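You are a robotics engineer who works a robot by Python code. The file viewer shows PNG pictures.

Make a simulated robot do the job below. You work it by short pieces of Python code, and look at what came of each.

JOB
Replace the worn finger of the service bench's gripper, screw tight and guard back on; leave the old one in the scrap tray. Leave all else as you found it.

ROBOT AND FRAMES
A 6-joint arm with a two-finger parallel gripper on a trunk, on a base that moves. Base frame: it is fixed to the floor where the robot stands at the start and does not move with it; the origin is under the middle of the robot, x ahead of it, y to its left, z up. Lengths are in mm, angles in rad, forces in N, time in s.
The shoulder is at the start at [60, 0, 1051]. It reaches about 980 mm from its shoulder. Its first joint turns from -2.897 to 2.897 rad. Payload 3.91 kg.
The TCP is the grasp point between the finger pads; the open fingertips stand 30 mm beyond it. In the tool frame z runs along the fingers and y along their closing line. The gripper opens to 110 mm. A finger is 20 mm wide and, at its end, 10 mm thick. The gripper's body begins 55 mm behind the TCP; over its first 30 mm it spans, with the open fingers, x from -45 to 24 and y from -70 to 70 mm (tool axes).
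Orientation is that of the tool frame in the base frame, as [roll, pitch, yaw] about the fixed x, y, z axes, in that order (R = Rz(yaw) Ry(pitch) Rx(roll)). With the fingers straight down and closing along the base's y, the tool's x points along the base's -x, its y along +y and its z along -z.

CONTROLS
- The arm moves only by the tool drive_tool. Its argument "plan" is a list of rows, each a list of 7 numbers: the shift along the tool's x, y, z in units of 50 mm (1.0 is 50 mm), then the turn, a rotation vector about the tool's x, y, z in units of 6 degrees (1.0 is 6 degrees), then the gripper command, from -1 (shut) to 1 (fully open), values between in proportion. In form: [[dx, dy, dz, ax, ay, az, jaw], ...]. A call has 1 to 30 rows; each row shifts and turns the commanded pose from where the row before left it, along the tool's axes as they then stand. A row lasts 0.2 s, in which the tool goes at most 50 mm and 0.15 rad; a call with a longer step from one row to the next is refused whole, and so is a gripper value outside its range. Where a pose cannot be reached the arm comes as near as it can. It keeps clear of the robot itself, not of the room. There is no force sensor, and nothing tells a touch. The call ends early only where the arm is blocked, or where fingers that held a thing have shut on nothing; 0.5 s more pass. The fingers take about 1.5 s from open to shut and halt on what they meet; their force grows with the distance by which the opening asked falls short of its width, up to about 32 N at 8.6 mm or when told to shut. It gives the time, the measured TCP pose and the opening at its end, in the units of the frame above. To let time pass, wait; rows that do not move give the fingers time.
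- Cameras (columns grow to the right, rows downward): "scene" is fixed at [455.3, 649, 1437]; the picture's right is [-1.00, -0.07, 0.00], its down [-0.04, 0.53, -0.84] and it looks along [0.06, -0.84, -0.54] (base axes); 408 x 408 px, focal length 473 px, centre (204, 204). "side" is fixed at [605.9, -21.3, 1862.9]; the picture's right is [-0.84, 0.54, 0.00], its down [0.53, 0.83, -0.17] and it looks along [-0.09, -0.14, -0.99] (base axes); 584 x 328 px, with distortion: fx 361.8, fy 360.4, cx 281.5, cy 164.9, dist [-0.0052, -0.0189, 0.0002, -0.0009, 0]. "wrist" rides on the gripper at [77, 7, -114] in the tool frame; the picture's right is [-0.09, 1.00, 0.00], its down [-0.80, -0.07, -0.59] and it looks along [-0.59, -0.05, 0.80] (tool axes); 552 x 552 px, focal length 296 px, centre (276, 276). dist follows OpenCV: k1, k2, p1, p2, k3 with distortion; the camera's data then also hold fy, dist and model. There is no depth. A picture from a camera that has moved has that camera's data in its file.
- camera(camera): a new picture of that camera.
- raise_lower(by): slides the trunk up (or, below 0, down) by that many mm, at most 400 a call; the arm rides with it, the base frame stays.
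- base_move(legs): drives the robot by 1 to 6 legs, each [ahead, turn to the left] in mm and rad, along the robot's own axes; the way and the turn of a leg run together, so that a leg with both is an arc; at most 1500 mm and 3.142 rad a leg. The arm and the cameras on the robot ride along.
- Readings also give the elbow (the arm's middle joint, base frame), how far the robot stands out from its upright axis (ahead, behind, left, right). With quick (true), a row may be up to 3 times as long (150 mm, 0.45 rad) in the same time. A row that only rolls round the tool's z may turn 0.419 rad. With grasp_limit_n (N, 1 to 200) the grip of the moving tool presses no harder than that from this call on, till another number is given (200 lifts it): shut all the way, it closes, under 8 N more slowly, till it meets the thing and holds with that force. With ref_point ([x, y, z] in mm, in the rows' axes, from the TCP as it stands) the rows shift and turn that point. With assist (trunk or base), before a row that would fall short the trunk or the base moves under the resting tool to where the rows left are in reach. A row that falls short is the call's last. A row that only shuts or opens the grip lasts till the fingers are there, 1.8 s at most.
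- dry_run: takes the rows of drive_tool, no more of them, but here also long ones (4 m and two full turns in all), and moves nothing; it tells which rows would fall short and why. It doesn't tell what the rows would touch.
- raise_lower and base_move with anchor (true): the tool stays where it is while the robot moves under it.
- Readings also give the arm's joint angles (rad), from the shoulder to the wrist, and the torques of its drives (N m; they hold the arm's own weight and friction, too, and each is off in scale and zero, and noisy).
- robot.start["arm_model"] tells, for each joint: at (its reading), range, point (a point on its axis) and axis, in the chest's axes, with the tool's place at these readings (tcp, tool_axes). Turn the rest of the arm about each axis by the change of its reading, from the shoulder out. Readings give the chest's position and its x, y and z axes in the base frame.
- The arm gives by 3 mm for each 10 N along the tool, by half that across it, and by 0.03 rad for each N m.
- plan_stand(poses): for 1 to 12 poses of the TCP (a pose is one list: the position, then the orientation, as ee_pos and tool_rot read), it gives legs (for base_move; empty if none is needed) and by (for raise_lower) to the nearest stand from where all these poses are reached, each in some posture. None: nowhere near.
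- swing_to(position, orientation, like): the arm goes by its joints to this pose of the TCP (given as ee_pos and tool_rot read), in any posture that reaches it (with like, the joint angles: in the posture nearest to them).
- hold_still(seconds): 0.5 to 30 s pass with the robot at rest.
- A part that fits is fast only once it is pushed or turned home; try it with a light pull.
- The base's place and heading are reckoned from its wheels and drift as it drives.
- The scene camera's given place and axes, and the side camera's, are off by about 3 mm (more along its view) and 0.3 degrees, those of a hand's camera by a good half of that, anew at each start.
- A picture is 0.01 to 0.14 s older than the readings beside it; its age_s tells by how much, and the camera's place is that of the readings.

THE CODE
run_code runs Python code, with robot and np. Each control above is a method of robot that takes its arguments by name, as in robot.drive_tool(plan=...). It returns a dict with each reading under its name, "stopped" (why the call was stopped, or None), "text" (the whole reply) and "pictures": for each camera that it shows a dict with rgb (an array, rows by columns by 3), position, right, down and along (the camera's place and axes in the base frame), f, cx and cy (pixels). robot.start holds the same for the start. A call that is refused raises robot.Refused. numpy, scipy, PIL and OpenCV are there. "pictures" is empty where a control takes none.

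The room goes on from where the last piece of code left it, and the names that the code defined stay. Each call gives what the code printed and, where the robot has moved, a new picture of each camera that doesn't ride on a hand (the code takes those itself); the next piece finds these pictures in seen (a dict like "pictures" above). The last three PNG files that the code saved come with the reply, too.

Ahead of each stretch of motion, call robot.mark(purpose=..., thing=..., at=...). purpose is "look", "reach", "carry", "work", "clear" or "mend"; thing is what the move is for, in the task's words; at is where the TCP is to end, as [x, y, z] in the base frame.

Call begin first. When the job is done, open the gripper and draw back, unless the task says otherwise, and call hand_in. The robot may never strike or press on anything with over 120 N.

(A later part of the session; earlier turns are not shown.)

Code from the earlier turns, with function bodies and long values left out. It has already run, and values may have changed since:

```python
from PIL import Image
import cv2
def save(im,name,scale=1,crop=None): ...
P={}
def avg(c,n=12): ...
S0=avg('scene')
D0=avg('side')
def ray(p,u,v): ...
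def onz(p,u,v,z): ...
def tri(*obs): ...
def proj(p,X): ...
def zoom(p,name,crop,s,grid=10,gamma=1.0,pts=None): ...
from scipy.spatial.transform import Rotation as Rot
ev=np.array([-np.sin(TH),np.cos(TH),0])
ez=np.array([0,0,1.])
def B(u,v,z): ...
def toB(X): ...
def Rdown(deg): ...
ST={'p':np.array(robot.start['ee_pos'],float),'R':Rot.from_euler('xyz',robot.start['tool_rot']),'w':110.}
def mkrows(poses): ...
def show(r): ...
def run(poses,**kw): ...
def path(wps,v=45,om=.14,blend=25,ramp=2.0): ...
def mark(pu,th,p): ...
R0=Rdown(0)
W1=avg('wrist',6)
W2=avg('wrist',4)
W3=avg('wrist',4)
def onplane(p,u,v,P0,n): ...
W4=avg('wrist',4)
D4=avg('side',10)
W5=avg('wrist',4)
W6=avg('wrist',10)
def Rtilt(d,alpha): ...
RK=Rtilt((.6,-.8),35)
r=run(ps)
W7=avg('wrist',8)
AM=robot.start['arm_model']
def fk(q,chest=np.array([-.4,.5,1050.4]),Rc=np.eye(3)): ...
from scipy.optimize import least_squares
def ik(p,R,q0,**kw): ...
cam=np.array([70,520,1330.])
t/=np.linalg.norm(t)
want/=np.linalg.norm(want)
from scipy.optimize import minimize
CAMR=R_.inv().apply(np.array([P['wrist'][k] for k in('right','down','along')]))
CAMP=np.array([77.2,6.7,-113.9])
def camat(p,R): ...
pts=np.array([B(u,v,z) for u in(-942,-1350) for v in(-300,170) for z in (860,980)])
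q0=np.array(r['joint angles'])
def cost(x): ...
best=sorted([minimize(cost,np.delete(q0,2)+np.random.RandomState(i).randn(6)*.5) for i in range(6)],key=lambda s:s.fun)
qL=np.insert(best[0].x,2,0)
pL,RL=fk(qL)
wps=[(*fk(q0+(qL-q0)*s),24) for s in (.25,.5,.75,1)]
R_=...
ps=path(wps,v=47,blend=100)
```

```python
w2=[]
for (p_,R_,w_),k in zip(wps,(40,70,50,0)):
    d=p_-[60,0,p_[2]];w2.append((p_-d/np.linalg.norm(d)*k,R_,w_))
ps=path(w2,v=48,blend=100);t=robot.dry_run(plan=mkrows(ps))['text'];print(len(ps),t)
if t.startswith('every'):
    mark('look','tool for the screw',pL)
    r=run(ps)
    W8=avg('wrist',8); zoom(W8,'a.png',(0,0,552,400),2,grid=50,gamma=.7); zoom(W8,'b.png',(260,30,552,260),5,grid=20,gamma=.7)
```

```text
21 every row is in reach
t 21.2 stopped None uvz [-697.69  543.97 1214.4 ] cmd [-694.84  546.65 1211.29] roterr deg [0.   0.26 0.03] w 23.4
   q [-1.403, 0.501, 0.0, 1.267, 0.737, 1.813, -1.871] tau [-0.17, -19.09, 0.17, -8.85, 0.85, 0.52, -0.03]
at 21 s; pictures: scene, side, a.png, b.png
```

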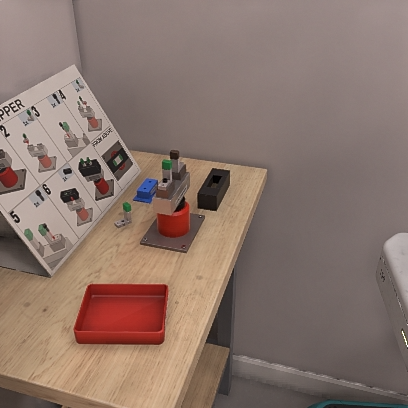

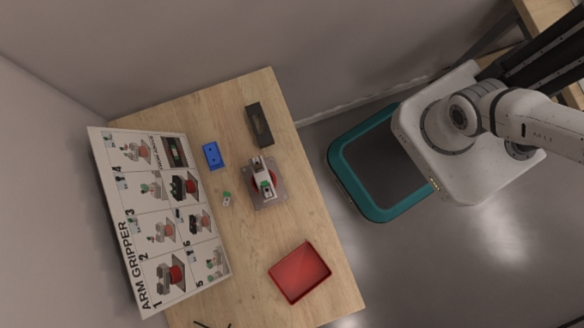

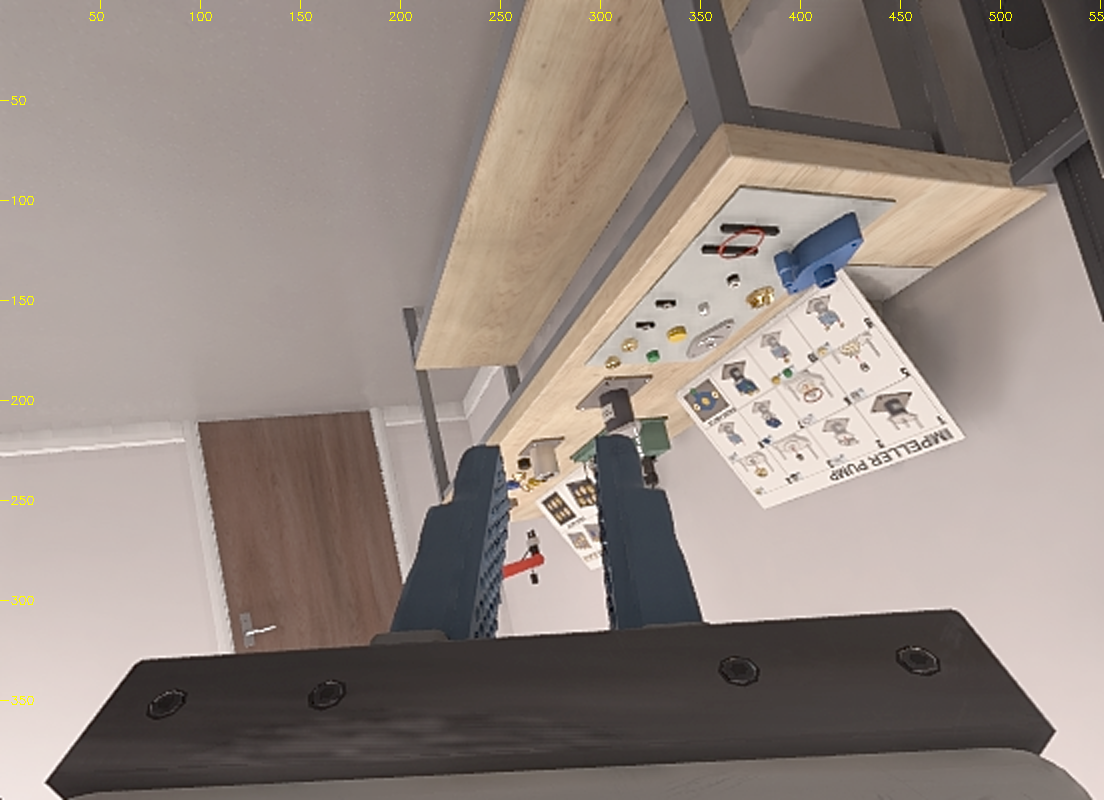

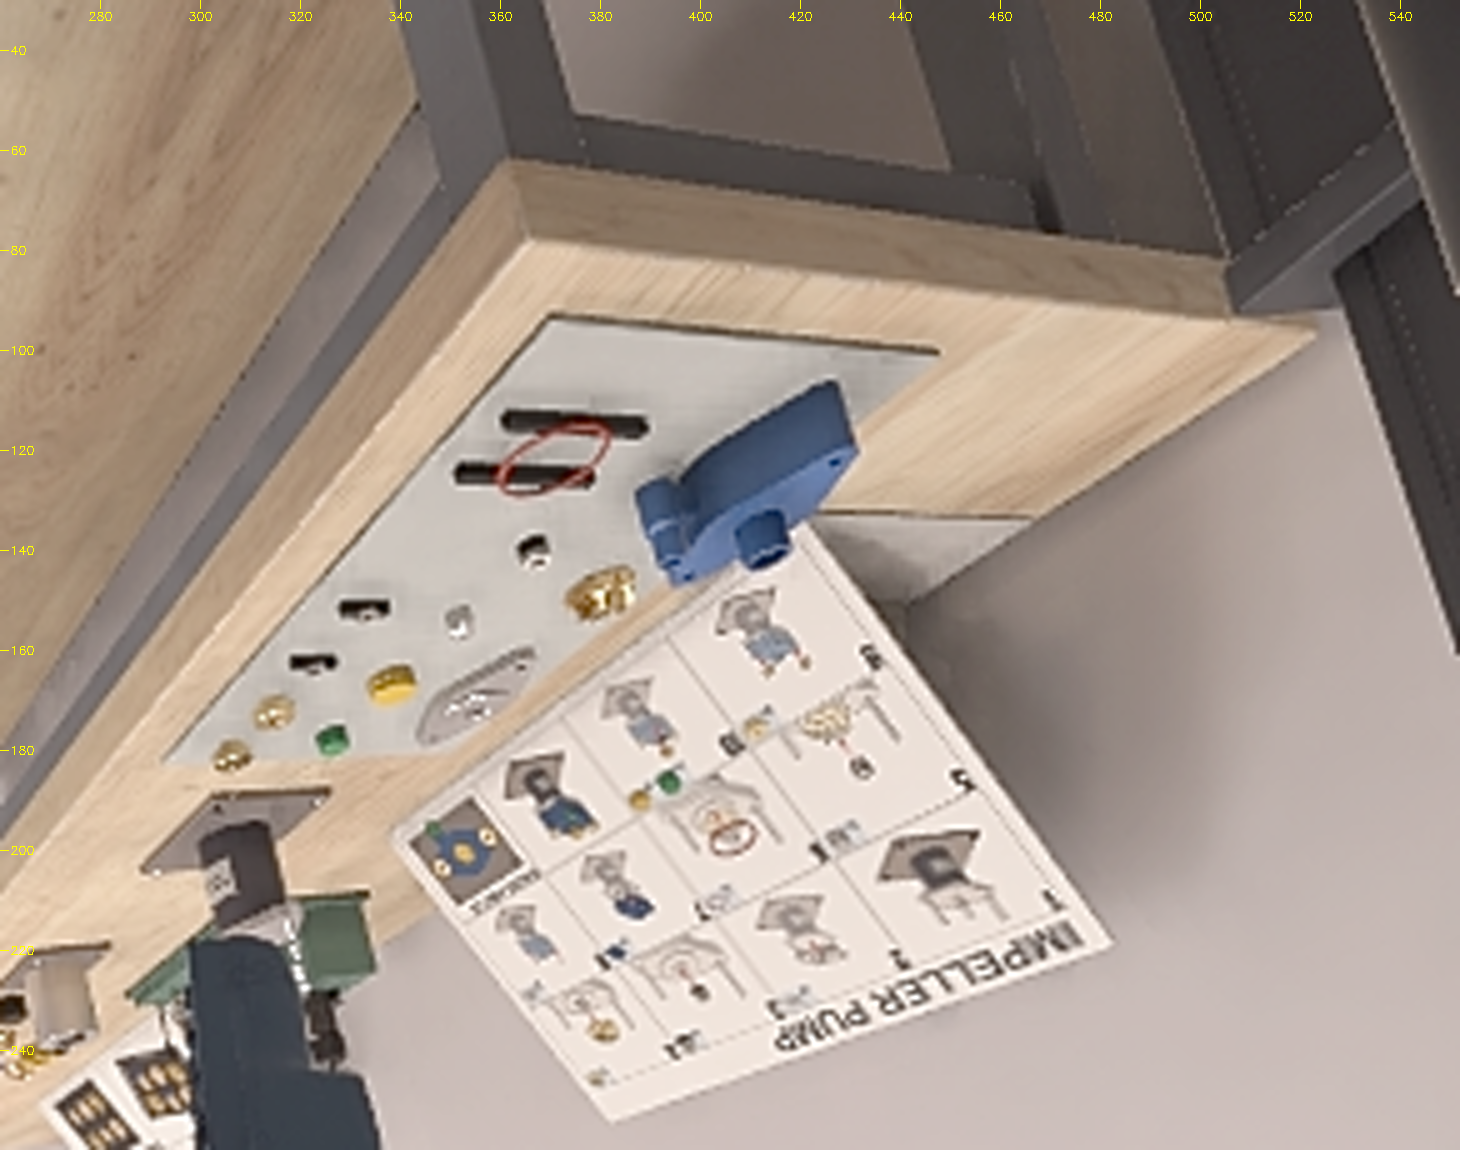

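```python
def slerp(a,b,t): return a*Rot.from_rotvec((a.inv()*b).as_rotvec()*t)
T=B(-.5,-46,1036)
ps=path([(np.array([400,380,1160.]),slerp(RL,R0,.5),24),(B(-45,-48,1100),R0,24),(T,R0,24)],v=48,blend=150,ramp=2.5)
t=robot.dry_run(plan=mkrows(ps))['text'];print(len(ps),t)
for p_,R_,_ in ps[-9:]: print(toB(p_+R_.apply([0,0,30])))
if t.startswith('every'):
    mark('reach','screw of the worn finger',B(-.5,-40,1023))
    r=run(ps)
    W9=avg('wrist',12); zoom(W9,'a.png',(0,0,552,400),2,grid=50,gamma=.7); zoom(W9,'b.png',(235,180,315,290),12,grid=10,gamma=.5)
    print(toB(W9['position']))
```

```text
25 every row is in reach
[-155.18  177.81 1096.34]
[-134.74  136.14 1091.36]
[-114.3    94.39 1086.42]
[ -93.57   52.76 1080.98]
[ -71.74   11.94 1073.52]
[ -47.81  -26.6  1061.76]
[ -21.55  -46.95 1036.28]
[  -5.76  -46.24 1013.57]
[  -0.5  -46.  1006. ]
t 26.7 stopped None uvz [   1.01  -46.06 1036.  ] cmd [  -0.5  -46.  1036. ] roterr deg [-0.02  0.   -0.3 ] w 23.4
   q [0.361, 0.447, 0.0, 1.651, 0.002, 1.045, -1.723] tau [-0.49, -19.16, 0.17, -8.22, 0.03, -0.07, 0.01]
[  -5.26 -122.28 1150.3 ]
at 27 s; pictures: scene, side, a.png, b.png
```

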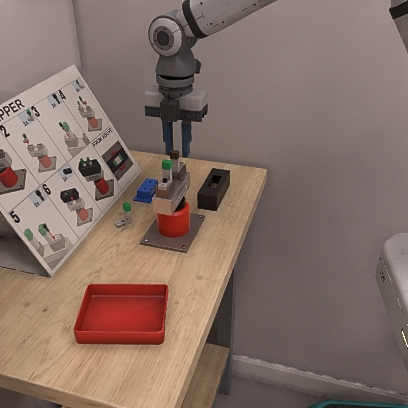

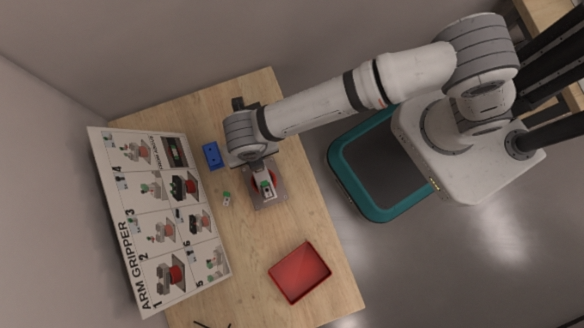

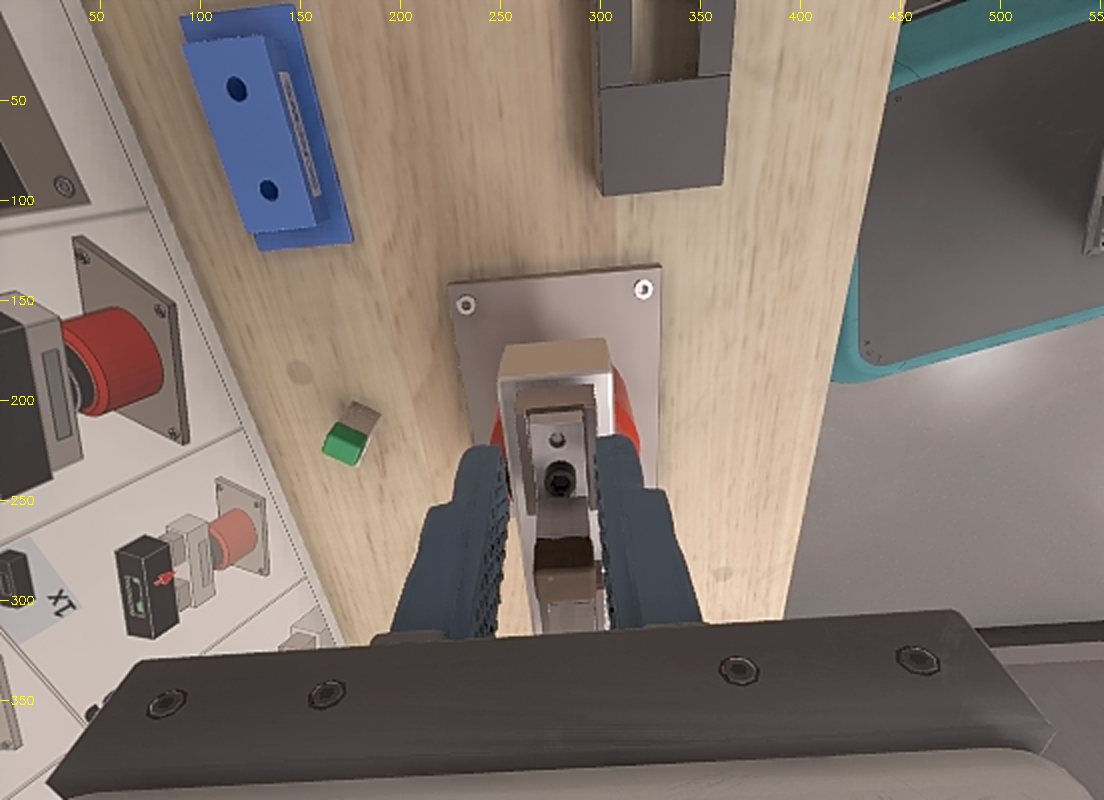

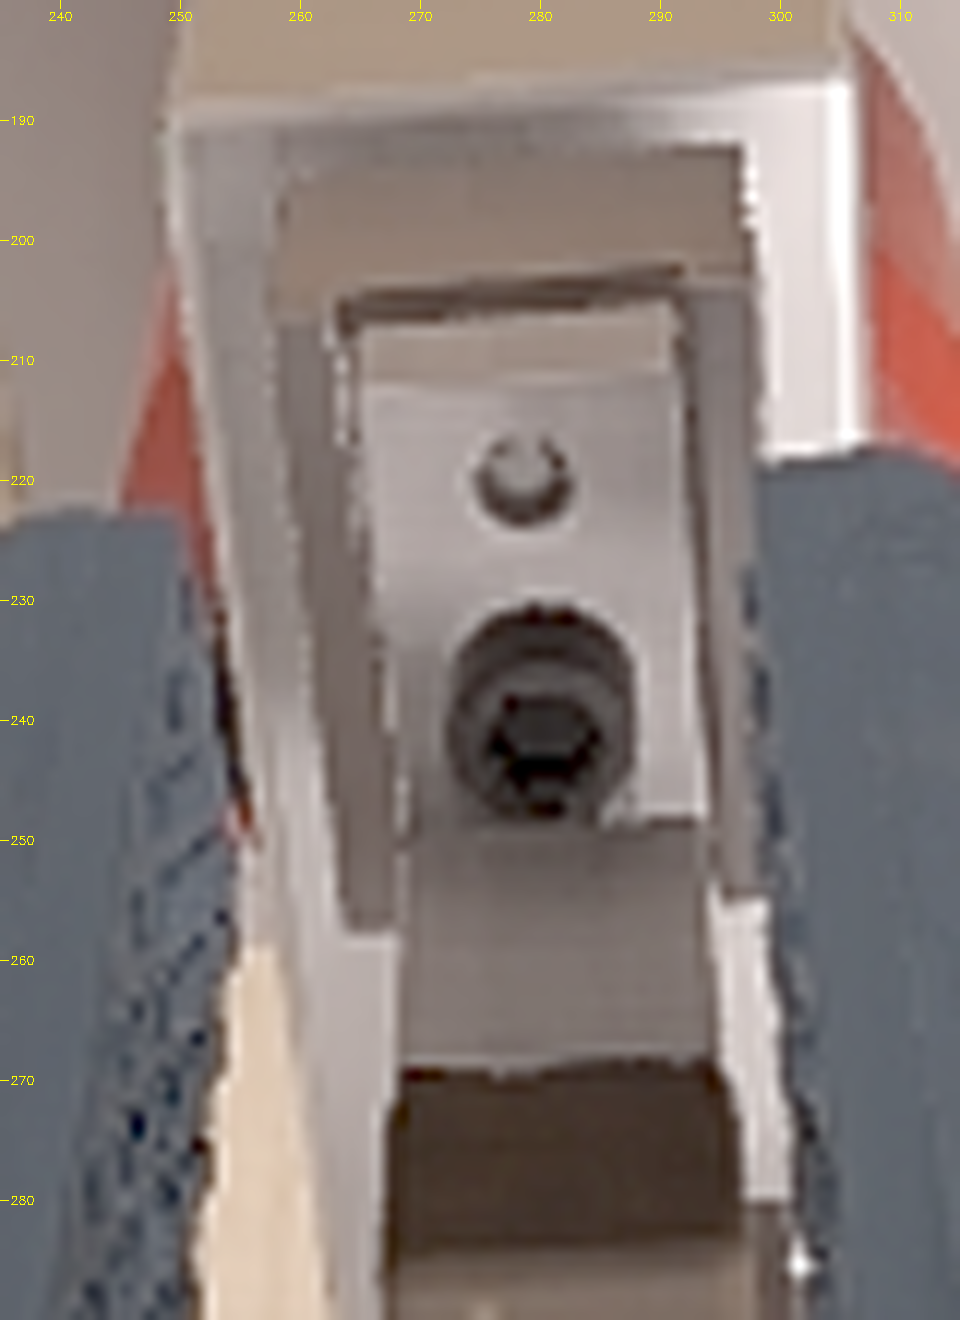

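```python
TC=dict(position=CAMP,right=CAMR[0],down=CAMR[1],along=CAMR[2],f=296.2,cx=276,cy=276)
def tile(p,c,h=(20,28),s=8,gamma=.55,uv=None):
    x0,y0=int(c[0])-h[0],int(c[1])-h[1]
    big=cv2.copyMakeBorder(p['rgb'],100,100,100,100,cv2.BORDER_CONSTANT)
    im=(255*(big[100+y0:100+y0+2*h[1],100+x0:100+x0+2*h[0]]/255.)**gamma).astype(np.uint8)
    im=cv2.resize(im,None,fx=s,fy=s,interpolation=cv2.INTER_CUBIC)
    for u in range((x0//10+1)*10,x0+2*h[0],10): cv2.line(im,((u-x0)*s,0),((u-x0)*s,8),(255,255,0));cv2.putText(im,str(u),((u-x0)*s-12,20),0,.4,(255,255,0),1)
    for v in range((y0//10+1)*10,y0+2*h[1],10): cv2.line(im,(0,(v-y0)*s),(8,(v-y0)*s),(255,255,0));cv2.putText(im,str(v),(10,(v-y0)*s+4),0,.4,(255,255,0),1)
    if uv is not None:
        for u,v in uv: cv2.circle(im,(int(round((u-x0)*s)),int(round((v-y0)*s))),2,(255,0,255),-1)
    return im
rows=[]
for sg in(-1,1):
    row=[]
    for p,w in[(P['wrist'],110),(W1,71.8),(W5,61.9),(W8,23.4)]:
        uv=proj(TC,np.array([[10,sg*w/2,30],[-10,sg*w/2,30],[10,sg*(w/2+10),30],[10,sg*w/2,15],[-10,sg*w/2,20]]));print(w,uv[:2].tolist())
        row.append(tile(p,uv[:3].mean(0)+[0,6],(22,28),8,uv=uv))
    rows.append(np.hstack(row))
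Image.fromarray(np.vstack(rows)).save('a.png')
```

```text
110 [[172.01006458942203, 224.69309155002603], [182.30787202952658, 256.06510897564067]]
71.8 [[207.10075355466648, 221.80596583041103], [215.00318603287954, 253.5622829175055]]
61.9 [[216.2665981642127, 221.0518357037434], [223.538669288147, 252.90889173405125]]
23.4 [[252.19597208521748, 218.09570624046214], [256.9784081578437, 250.34907995760747]]
110 [[380.29636113910755, 207.55610331911504], [375.9608092970751, 241.24097798310999]]
71.8 [[343.02903499912037, 210.6223142990877], [341.3849742827997, 243.8877579114702]]
61.9 [[333.44843023844726, 211.4105692815248], [332.49114499474973, 244.568580481226]]
23.4 [[296.4901274121394, 214.4513550224043], [298.16241295157835, 247.1964446788776]]
at 27 s; pictures: a.png
```

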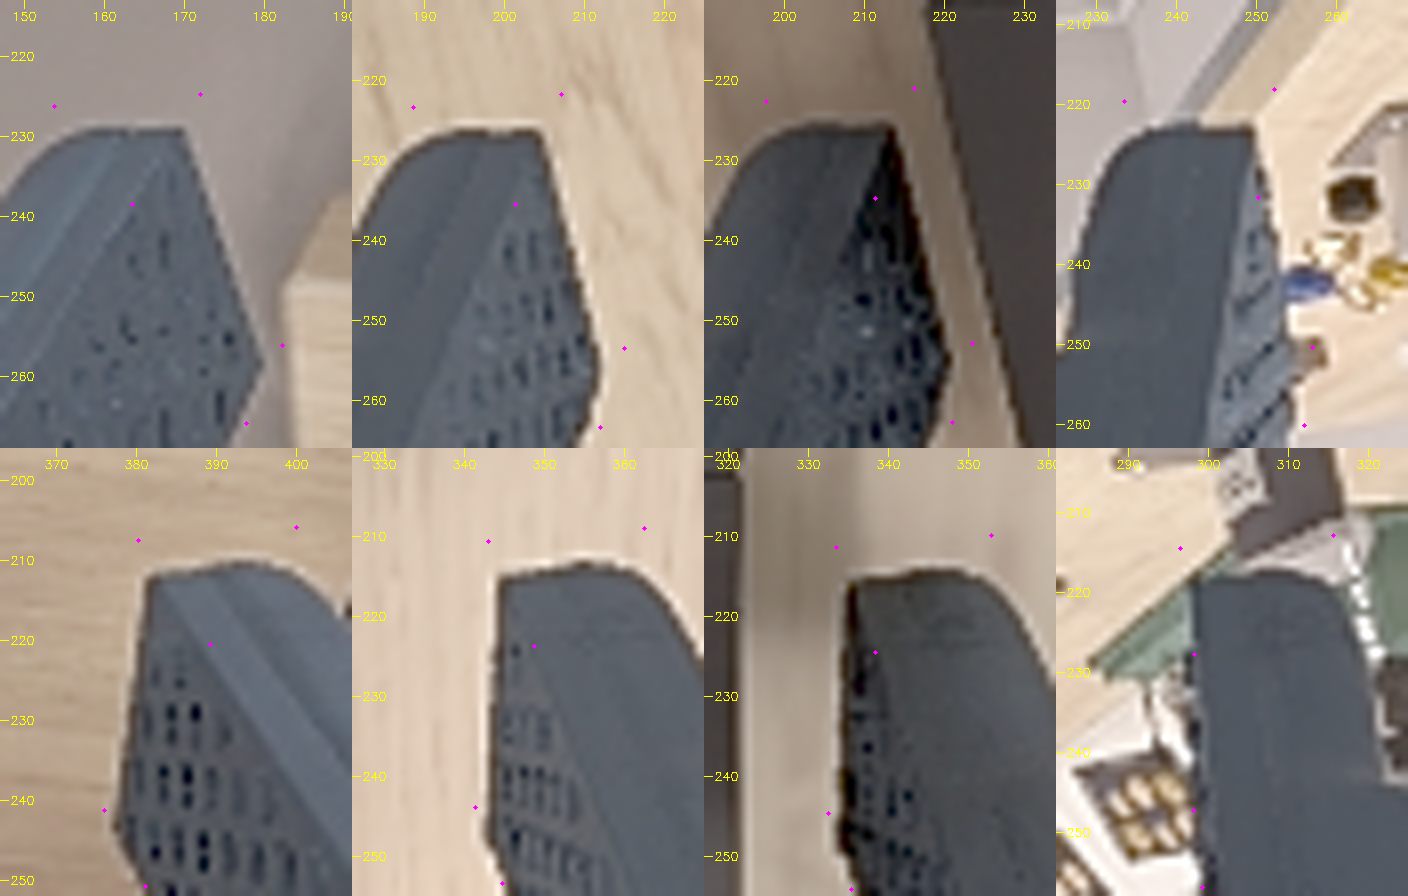

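```python
obs={110:[(169.8,229.1),(179.8,258.5),(381.2,212.2),(377.2,243.5)],71.8:[(204.5,226.4),(212.2,256),(344.3,215.1),(342.8,246.3)],61.9:[(213.6,225.7),(220.8,255.3),(334.7,215.8),(333.7,247)],23.4:[(249.7,222.8),(254.8,252.7),(297.5,218.8),(298.8,249.5)]}
def f(x):
    xn,xf,zt,y0,g=x
    return np.concatenate([(proj(TC,np.array([[xn,y0-w/2-g,zt],[xf,y0-w/2-g,zt],[xn,y0+w/2+g,zt],[xf,y0+w/2+g,zt]]))-np.array(o)).ravel() for w,o in obs.items()])
s=least_squares(f,[10,-10,30,0,0]);print(s.x,np.abs(s.fun).max())
ey=np.array([0,1.,0]);y0,g=s.x[3:]
print([onplane(TC,*uv,ey*(y0+55+g),ey) for uv in [(381.2,212.2),(443,305.5),(377.2,243.5),(411.5,308.5)]])
# bundle of the wrist views
V={'W1':W1,'W2':W2,'W3':W3,'W4':W4,'W6':W6,'W7':W7,'W9':W9}
zoom(W9,'a.png',(215,125,340,215),9,gamma=.8)
zoom(W9,'b.png',(80,0,200,240),5,gamma=.8)
for name,o in dict(dowel=[(W6,274.7,179.8),(W9,278.6,220)],head=[(W6,276.1,199),(W9,280.2,241.7)],fl=[(W6,263,173),(W9,265,212.7)],fr=[(W6,286,171),(W9,291.5,210.8)],up=[(W6,288,206.4),(W9,293.6,248.2)]).items():
    X,e=tri(*o);print(name,toB(X),e)
zoom(avg('scene',8),'c.png',(150,115,205,205),12,gamma=.7)
```

```text
[  8.11 -10.69  28.63  -0.53   0.94] 0.36195094775851544
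[array([ 7.87, 55.41, 28.94]), array([  7.21,  55.41, -41.88]), array([-10.74,  55.41,  28.72]), array([-11.47,  55.41, -23.22])]
dowel [ -0.51 -42.4  984.9 ] [0.3, 0.3]
head [ -0.56 -30.53 990.8 ] [0.3, 0.3]
fl [  7.15 -47.88 985.2 ] [0.4, 0.4]
fr [ -8.74 -47.79 985.1 ] [0.4, 0.4]
up [ -8.63 -21.76 985.1 ] [0.3, 0.3]
at 27 s; pictures: a.png, b.png, c.png
```

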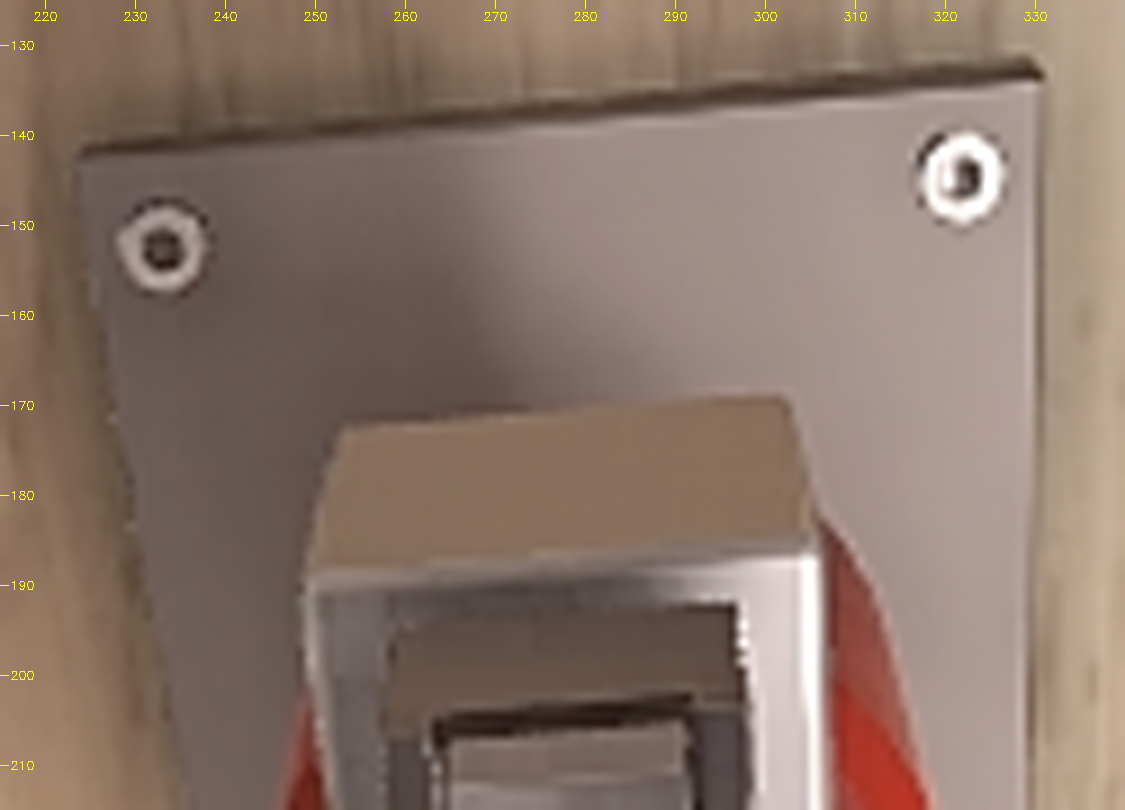

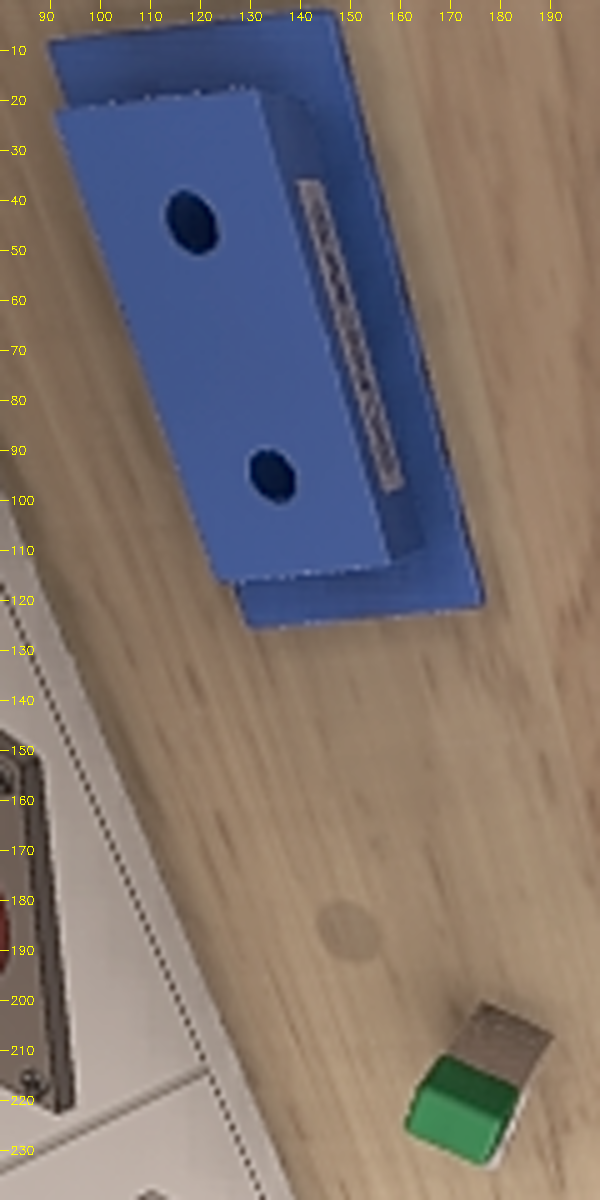

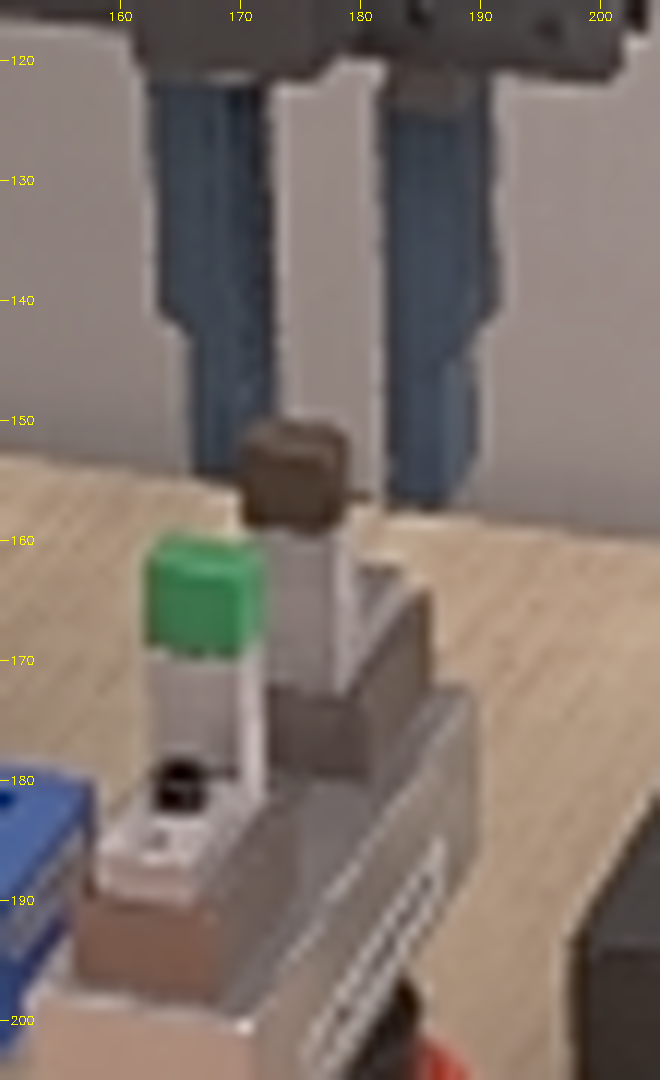

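```python
def blob(p,u,v,rad=8,ch=2):
    x0,y0=max(int(u)-rad,0),max(int(v)-rad,0);a=p['rgb'][y0:int(v)+rad+1,x0:int(u)+rad+1,ch].astype(float)
    hi=np.median(np.r_[a[0],a[-1],a[:,0],a[:,-1]]);lo=np.percentile(a,8);w=np.clip((hi-a)/(hi-lo)*2-.5,0,1)
    yy,xx=np.mgrid[:a.shape[0],:a.shape[1]];return (round((w*xx).sum()/w.sum()+x0+.5,2),round((w*yy).sum()/w.sum()+y0+.5,2))
V={'W1':W1,'W2':W2,'W4':W4,'W6':W6,'W7':W7,'W9':W9,'S':S0,'D':D0}
F={'A':{'W1':(230.3,92),'W2':(215,101.6),'W6':(234.2,132.3),'W9':(233,152.6),'D':(244,169.6)},
'B':{'W1':(317,82.3),'W2':(324.5,90.5),'W6':(314.7,124.4),'W9':(321.8,144.7),'D':(271.3,159.5),'S':(200,216.6)},
'C':{'W1':(318.2,197),'W6':(315.7,224.7),'D':(285.3,197),'S':(183.5,246.5)},
'Dd':{'W6':(249.7,230.2),'D':(257.5,207),'S':(145.5,239.5),'W7':(537.7,125.3)},
'H1':{'W9':blob(W9,134.4,95.2),'W6':blob(W6,146,78),'W1':blob(W1,133.7,27.5),'W2':blob(W2,84.7,17.5,12),'W4':blob(W4,49.5,326.7),'S':(145,188.5),'D':(213.8,160)},
'H2':{'W9':blob(W9,118.4,44.4,9),'W6':blob(W6,132.5,32),'W4':blob(W4,20.3,289.2,9),'S':(150,181.6),'D':(210,149.4)},
'K':{'W9':(149.5,186),'W6':(158,165.5),'W1':(149.8,131.5),'W2':(117,148.3),'D':(216.2,191),'S':(121.5,213.3)},
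'g1':{'W1':(229.8,101.3),'W2':(199,128.4)},
'g2':{'W1':(309.5,92.5),'W2':(322.3,116.8),'S':(192,156.3),'D':(262,150)},
'g3':{'W1':(313.6,272),'S':(171.3,185.5),'D':(279.3,197.6)},
'g4':{'W1':(258,276.3),'S':(149,182),'D':(262,203.7)},
'sphole':{'W7':(521.6,34.4),'S':(123,221),'D':(227,199.6)},
'dowel':{'W6':(274.7,179.8),'W9':(278.6,220)},'head':{'W6':(276.1,199),'W9':(280.2,241.7)},
'fl':{'W6':(263,173),'W9':(265,212.7)},'fr':{'W6':(286,171),'W9':(291.5,210.8),'S':(183.5,162.5)},'up':{'W6':(288,206.4),'W9':(293.6,248.2)},
'jr':{'W6':(291,165.7),'W9':(297.5,203.8),'S':(186,164.5)},
'jf':{'W6':(294.2,214.2),'W9':(299,254.8),'S':(180.3,173)},
}
def bundle(V,F):
    vs=list(V);fs=list(F)
    X0=np.array([tri(*[(V[v],*uv) for v,uv in F[k].items()])[0] for k in fs])
    def cams(x):
        he=x[:6];out={}
        for i,v in enumerate(vs):
            e=x[6+6*i:12+6*i];p=V[v];M=np.array([p['right'],p['down'],p['along']]);pos=p['position']+e[:3];dR=Rot.from_rotvec(np.radians(e[3:]))
            if v[0]=='W':
                Rt=Rot.from_matrix(M.T@CAMR);pos=pos+Rt.apply(he[:3]);dR=dR*Rot.from_rotvec(Rt.apply(np.radians(he[3:])))
            M=dR.apply(M);c=dict(p);c.update(position=pos,right=M[0],down=M[1],along=M[2]);out[v]=c
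        return out
    n=6+6*len(vs)
    def f(x):
        cs=cams(x);X=x[n:].reshape(-1,3);res=[(x[:6]-[1.4,.5,.4,0,0,0])/[.5,.3,1,.17,.17,.17]]
        for i,v in enumerate(vs): res.append(x[6+6*i:12+6*i]/([.6]*3+[.12]*3 if v[0]=='W' else [3.5]*3+[.3]*3))
        for k,Xk in zip(fs,X):
            for v,uv in F[k].items(): res.append((proj(cs[v],Xk)[0]-uv)/(.3 if v[0]=='W' else .4))
        return np.concatenate(res)
    s=least_squares(f,np.r_[np.zeros(n),X0.ravel()],loss='soft_l1');sd=np.sqrt(np.diag(np.linalg.inv(s.jac.T@s.jac)))
    print('cost',s.cost,len(s.fun)-len(s.x),'he',s.x[:6])
    X=dict(zip(fs,s.x[n:].reshape(-1,3)))
    for k,e in zip(fs,sd[n:].reshape(-1,3)): print(k,toB(X[k]),e)
    return cams(s.x),X,s.x[:6]
CS,X,HE=bundle(V,F)
def toolpose(c):
    Rt=Rot.from_matrix(np.array([c['right'],c['down'],c['along']]).T@Rot.from_rotvec(np.radians(HE[3:])).apply(CAMR))
    return c['position']-Rt.apply(CAMP+HE[:3]),Rt
for v in CS:
    if v[0]=='W':
        p_,R_=toolpose(CS[v]);print(v,toB(p_),np.degrees((R0.inv()*R_).as_rotvec()))
```

```text
cost 14.29801495779645 81 he [1.42 0.49 0.24 0.08 0.01 0.02]
A [ 40.25 -56.48 861.76] [0.99 0.94 2.2 ]
B [-41.78 -56.39 860.26] [0.89 0.91 1.66]
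C [-41.81  55.36 860.85] [0.95 1.06 1.48]
Dd [ 40.08  55.69 860.64] [1.02 1.02 1.29]
H1 [ 109.17 -109.05  874.7 ] [1.   0.96 1.32]
H2 [ 109.2  -140.93  874.8 ] [1.03 0.97 1.32]
K [132.6  -28.68 851.37] [1.19 1.02 1.57]
g1 [  21.61  -61.47 1000.17] [0.85 0.74 2.51]
g2 [ -22.86  -61.49 1000.44] [0.65 0.73 1.43]
g3 [ -22.9   60.7 1000. ] [0.75 1.07 1.25]
g4 [  21.53   60.78 1000.17] [0.81 1.01 1.2 ]
sphole [111.76   6.39 858.74] [1.08 1.59 1.7 ]
dowel [ -0.68 -46.49 989.15] [0.71 1.16 2.43]
head [ -0.7  -35.05 994.98] [0.72 1.23 2.26]
fl [  6.84 -51.78 989.16] [0.75 1.11 2.47]
fr [ -8.68 -51.64 988.93] [0.66 0.84 1.36]
up [ -8.6  -26.64 989.68] [0.7  1.34 2.34]
jr [-12.48 -53.46 983.91] [0.66 0.83 1.38]
jf [-12.42 -17.3  983.25] [0.76 0.94 1.3 ]
W1 [   1.16   -0.32 1077.51] [0.24 0.09 0.27]
W2 [  -1.07   -1.32 1004.78] [ 0.1  -0.13 -0.15]
W4 [ -44.27 -159.44  897.1 ] [ 0.07 -0.09 -0.04]
W6 [  -0.3   -35.14 1078.08] [-0.09  0.22 -0.09]
W7 [ 114.03  318.51 1020.21] [ 15.2   32.31 -47.69]
W9 [   0.99  -45.55 1036.49] [ 0.08  0.07 -0.36]
at 27 s; pictures: none, as the robot has not moved
```

```python
Sc,Dc=CS['S'],CS['D']
print('screw2',toB(tri((Sc,165,179.6),(Dc,266.8,190))[0]),'screw1',toB(onz(Dc,257,163.3,993)))
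print('foot2',[toB(onplane(Sc,*uv,B(0,50.8,0),ev)) for uv in [(158.3,186.2),(166.2,187.4)]],'jaw',toB(onplane(Sc,168,190.5,B(0,52.6,0),ev)))
print('jaw2 inner',[toB(onz(CS['W6'],*uv,983.6)) for uv in [(296,251.5),(268,253.5)]])
print('dowels',toB(onz(Dc,268.5,194.6,989)),toB(onz(Dc,256,159.6,989)))
c=CS['W9']
print('head',[toB(onz(c,*uv,995)) for uv in [(272.3,241.7),(288,241.7),(280.2,234.8),(280.2,248.8)]],'base near edge',toB(onz(c,280,230.3,989)))
print('cap',[toB(onz(CS['W6'],*uv,1029)) for uv in [(264.6,232),(290.3,230),(291,245),(266,247)]])
print('cap',[toB(onz(CS['W2'],*uv,1029)) for uv in [(246,246),(292,243),(293,267),(249,270)]])
print('caps',toB(tri((Sc,167.3,160.7),(Dc,264.9,183.6),(CS['W1'],282.3,248.8))[0]),toB(tri((Sc,174.7,151.3),(Dc,258.3,166.3),(CS['W1'],275.7,183.5))[0]))
```

```text
screw2 [ -0.39  33.91 994.3 ] screw1 [ -0.47 -36.19 993.  ]
foot2 [array([  6.94,  50.8 , 988.12]), array([ -8.76,  50.8 , 988.24])] jaw [-12.78  52.6  983.27]
jaw2 inner [array([-12.65,  15.79, 983.6 ]), array([ 10.51,  15.7 , 983.6 ])]
dowels [ -0.63  45.2  989.  ] [ -1.27 -46.51 989.  ]
head [array([  3.97, -35.43, 995.  ]), array([ -5.42, -34.67, 995.  ]), array([ -1.1 , -39.71, 995.  ]), array([ -0.39, -30.1 , 995.  ])] base near edge [ -1.02 -39.53 989.  ]
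cap [array([   7.15,  -28.07, 1029.  ]), array([  -8.7 ,  -28.06, 1029.  ]), array([  -8.52,  -17.43, 1029.  ]), array([   7.43,  -17.36, 1029.  ])]
cap [array([   6.94,  -27.93, 1029.  ]), array([  -9.13,  -27.77, 1029.  ]), array([  -8.95,  -17.6 , 1029.  ]), array([   7.34,  -17.62, 1029.  ])]
caps [  -1.26   21.12 1027.4 ] [  -0.78  -22.08 1026.9 ]
at 27 s; pictures: none, as the robot has not moved
```

```python
SC=B(-.75,-34.9,0)
def spose(deg,ztip,ex=7.0,ey_=0,S=None):
    R=Rdown(deg);S=SC if S is None else S
    return np.array([S[0],S[1],ztip+30])+R.apply([ex,ey_,0]),R
TC=dict(position=CAMP+HE[:3],f=296.2,cx=276,cy=276);TC['right'],TC['down'],TC['along']=Rot.from_rotvec(np.radians(HE[3:])).apply(CAMR)
ST['p']=B(.7,-45.7,1036.3); ST['R']=R0*Rot.from_rotvec(np.radians([0,0,-.15]))
p_,R_=spose(-22,989.6)
mark('reach','screw of the worn finger',p_)
r=run(path([(p_,R_,16)],v=6,om=.12))
W10=avg('wrist',8)
def ring(c,rad,n=12,ph=0): return [np.array(c)+rad*np.array([np.cos(a+ph),np.sin(a+ph),0]) for a in np.arange(n)*2*np.pi/n]
def tview(W): q=dict(TC);q['rgb']=W['rgb'];return q
zoom(tview(W10),'a.png',(225,200,325,300),10,gamma=.5,pts=ring([-7,0,25],4.65))
```

```text
t 28.3 stopped None uvz [  -3.98  -41.52 1019.2 ] cmd [  -3.37  -41.39 1019.6 ] roterr deg [ 0.03 -0.   -0.07] w 16.5
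   q [0.354, 0.45, 0.0, 1.695, 0.0, 0.995, -1.325] tau [0.18, -19.09, 0.19, -8.15, 0.05, -0.07, -0.05]
at 28 s; pictures: scene, side, a.png
```

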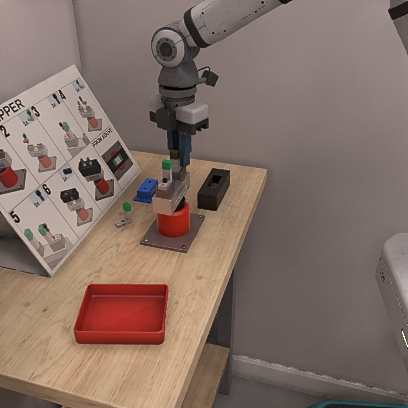

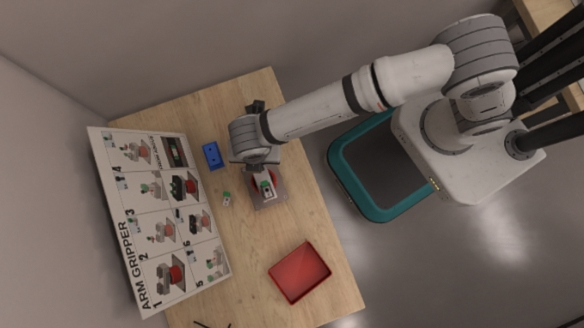

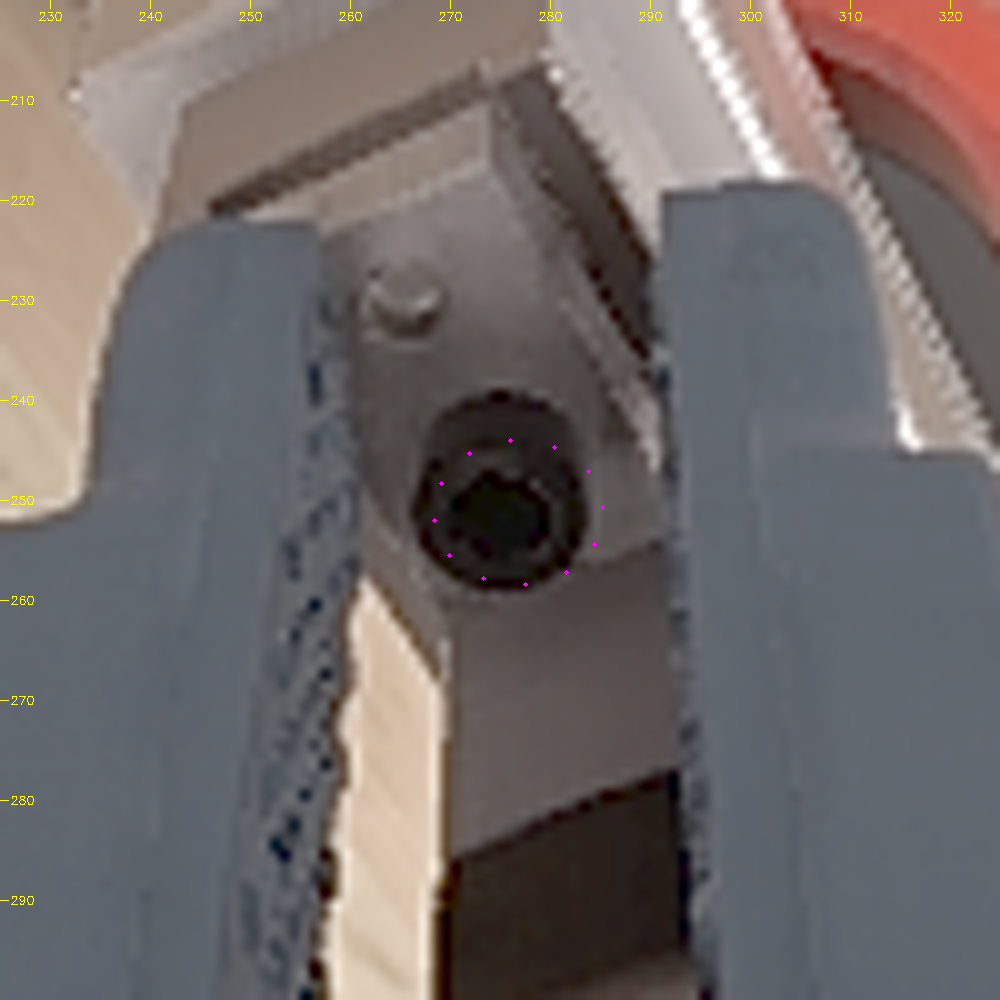

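```python
def avgf(n=24):
    ims=[]
    for i in range(n):
        p=robot.camera(camera='wrist')['pictures']['wrist']; ims.append(p['rgb'].astype(np.float32))
    q=dict(p);q['fl']=np.mean(ims,0);q['rgb']=np.clip(q['fl']+.5,0,255).astype(np.uint8);return q
def dark(W,c=(276,250),h=22,s=12,hi=None):
    a=W['fl'][c[1]-h:c[1]+h,c[0]-h:c[0]+h].mean(2);a=cv2.resize(a,None,fx=s,fy=s,interpolation=cv2.INTER_CUBIC)
    return (255*np.clip(np.log1p(np.maximum(a,0)/1.5)/np.log1p((hi or 50)/1.5),0,1)).astype(np.uint8)
Wa=avgf()
ST['p']=ST['p']+ST['R'].apply([0,.8,0])
mark('work','screw of the worn finger',spose(22,989.7)[0])
r=run([(*spose(-22,989.6),13),(*spose(-22,989.6),0)])
Wb=avgf()
if 5.5<r['width']<11:
    r=run([(*spose(a,989.7),0) for a in (-19,-13,-5,3,11,18,22)])
    Wc=avgf()
    Image.fromarray(np.hstack([dark(w) for w in (Wa,Wb,Wc)])).save('b.png')
    zoom(tview(Wc),'a.png',(225,200,325,300),10,gamma=.5,pts=ring([-7,0,25],4.65))
```

```text
t 29.1 stopped None uvz [  -3.61  -42.26 1018.4 ] cmd [  -3.37  -41.39 1019.6 ] roterr deg [ 0.15 -0.   -0.07] w 8.4
   q [0.354, 0.45, 0.0, 1.695, 0.0, 0.993, -1.325] tau [-0.81, -18.84, 0.26, -7.55, 0.08, 0.51, 0.02]
t 30.9 stopped None uvz [   2.24  -42.31 1019.6 ] cmd [   1.87  -41.39 1019.7 ] roterr deg [ 0.09 -0.17 -0.3 ] w 8.4
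   q [0.354, 0.466, 0.0, 1.67, 0.003, 1.007, -2.1] tau [-1.84, -18.5, 0.23, -8.46, 0.64, -0.18, 0.1]
at 31 s; pictures: scene, side, b.png, a.png
```

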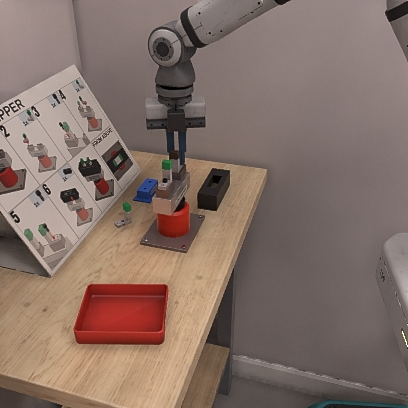

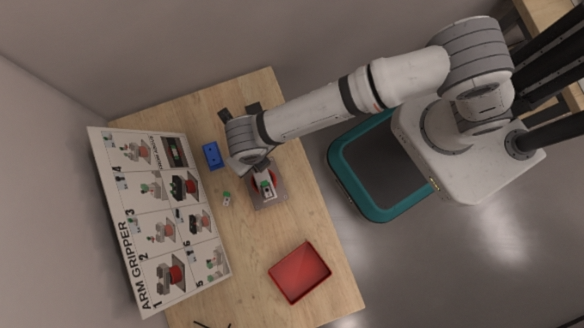

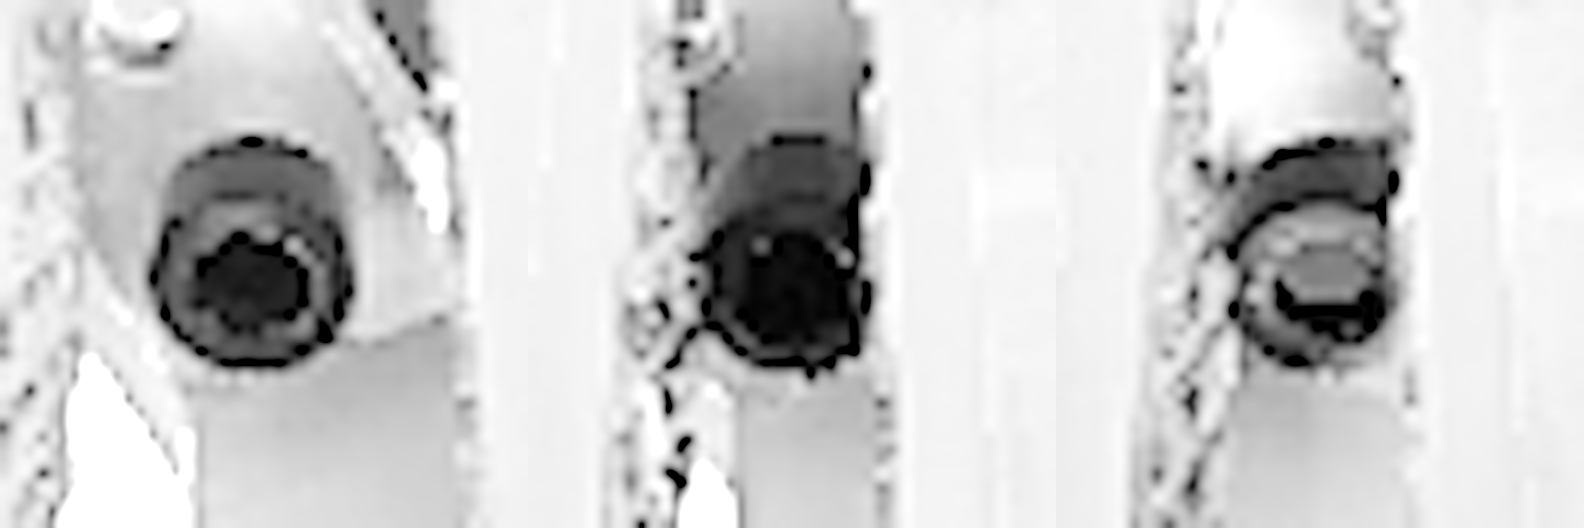

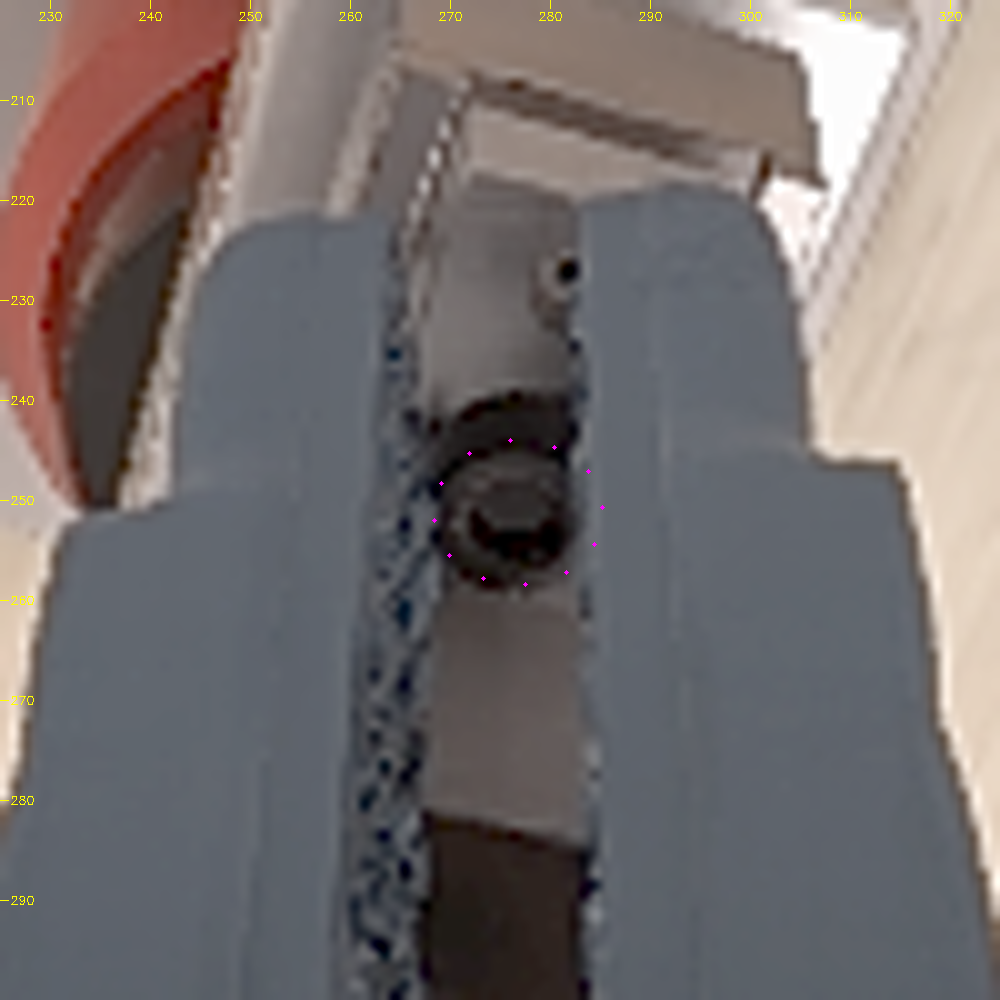

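```python
SC=SC+B(0,-.3,0)-B(0,0,0)
r=run([(*spose(22,989.7),15)])
Wd=avgf()
r=run([(*spose(a,989.9),15) for a in (16,8,0,-8,-16,-22)])
We=avgf()
def rect(W,cx=-7,cy=0,z=24.5,h=7,s=30,hi=50):
    g=(np.arange(2*h*s)+.5)/s-h;yy,xx=np.meshgrid(g,g)
    uv=proj(TC,np.c_[cx-xx.ravel(),cy+yy.ravel(),np.full(xx.size,z)])-.5
    a=cv2.remap(W['fl'].mean(2),uv[:,0].reshape(xx.shape).astype(np.float32),uv[:,1].reshape(xx.shape).astype(np.float32),cv2.INTER_LANCZOS4)
    return (255*np.clip(np.sqrt(np.maximum(a,0)/hi),0,1)).astype(np.uint8)
Image.fromarray(np.vstack([np.hstack([rect(w,hi=25) for w in (Wa,Wb,We)]),np.hstack([rect(w,hi=40) for w in (Wc,Wd,Wd)])])).save('b.png')
```

```text
t 31.6 stopped None uvz [   2.58  -42.03 1019.4 ] cmd [   1.87  -41.69 1019.7 ] roterr deg [ 0.03 -0.17 -0.01] w 15.4
   q [0.354, 0.466, 0.0, 1.669, 0.003, 1.007, -2.094] tau [0.28, -19.32, 0.2, -8.1, 0.11, -0.07, 0.04]
t 33.2 stopped None uvz [  -3.85  -42.11 1020.2 ] cmd [  -3.37  -41.69 1019.9 ] roterr deg [ 0.15 -0.17  0.16] w 15.4
   q [0.358, 0.449, 0.0, 1.695, 0.003, 0.995, -1.328] tau [0.14, -18.93, 0.23, -8.12, 0.02, 0.12, -0.02]
at 33 s; pictures: scene, side, b.png
```

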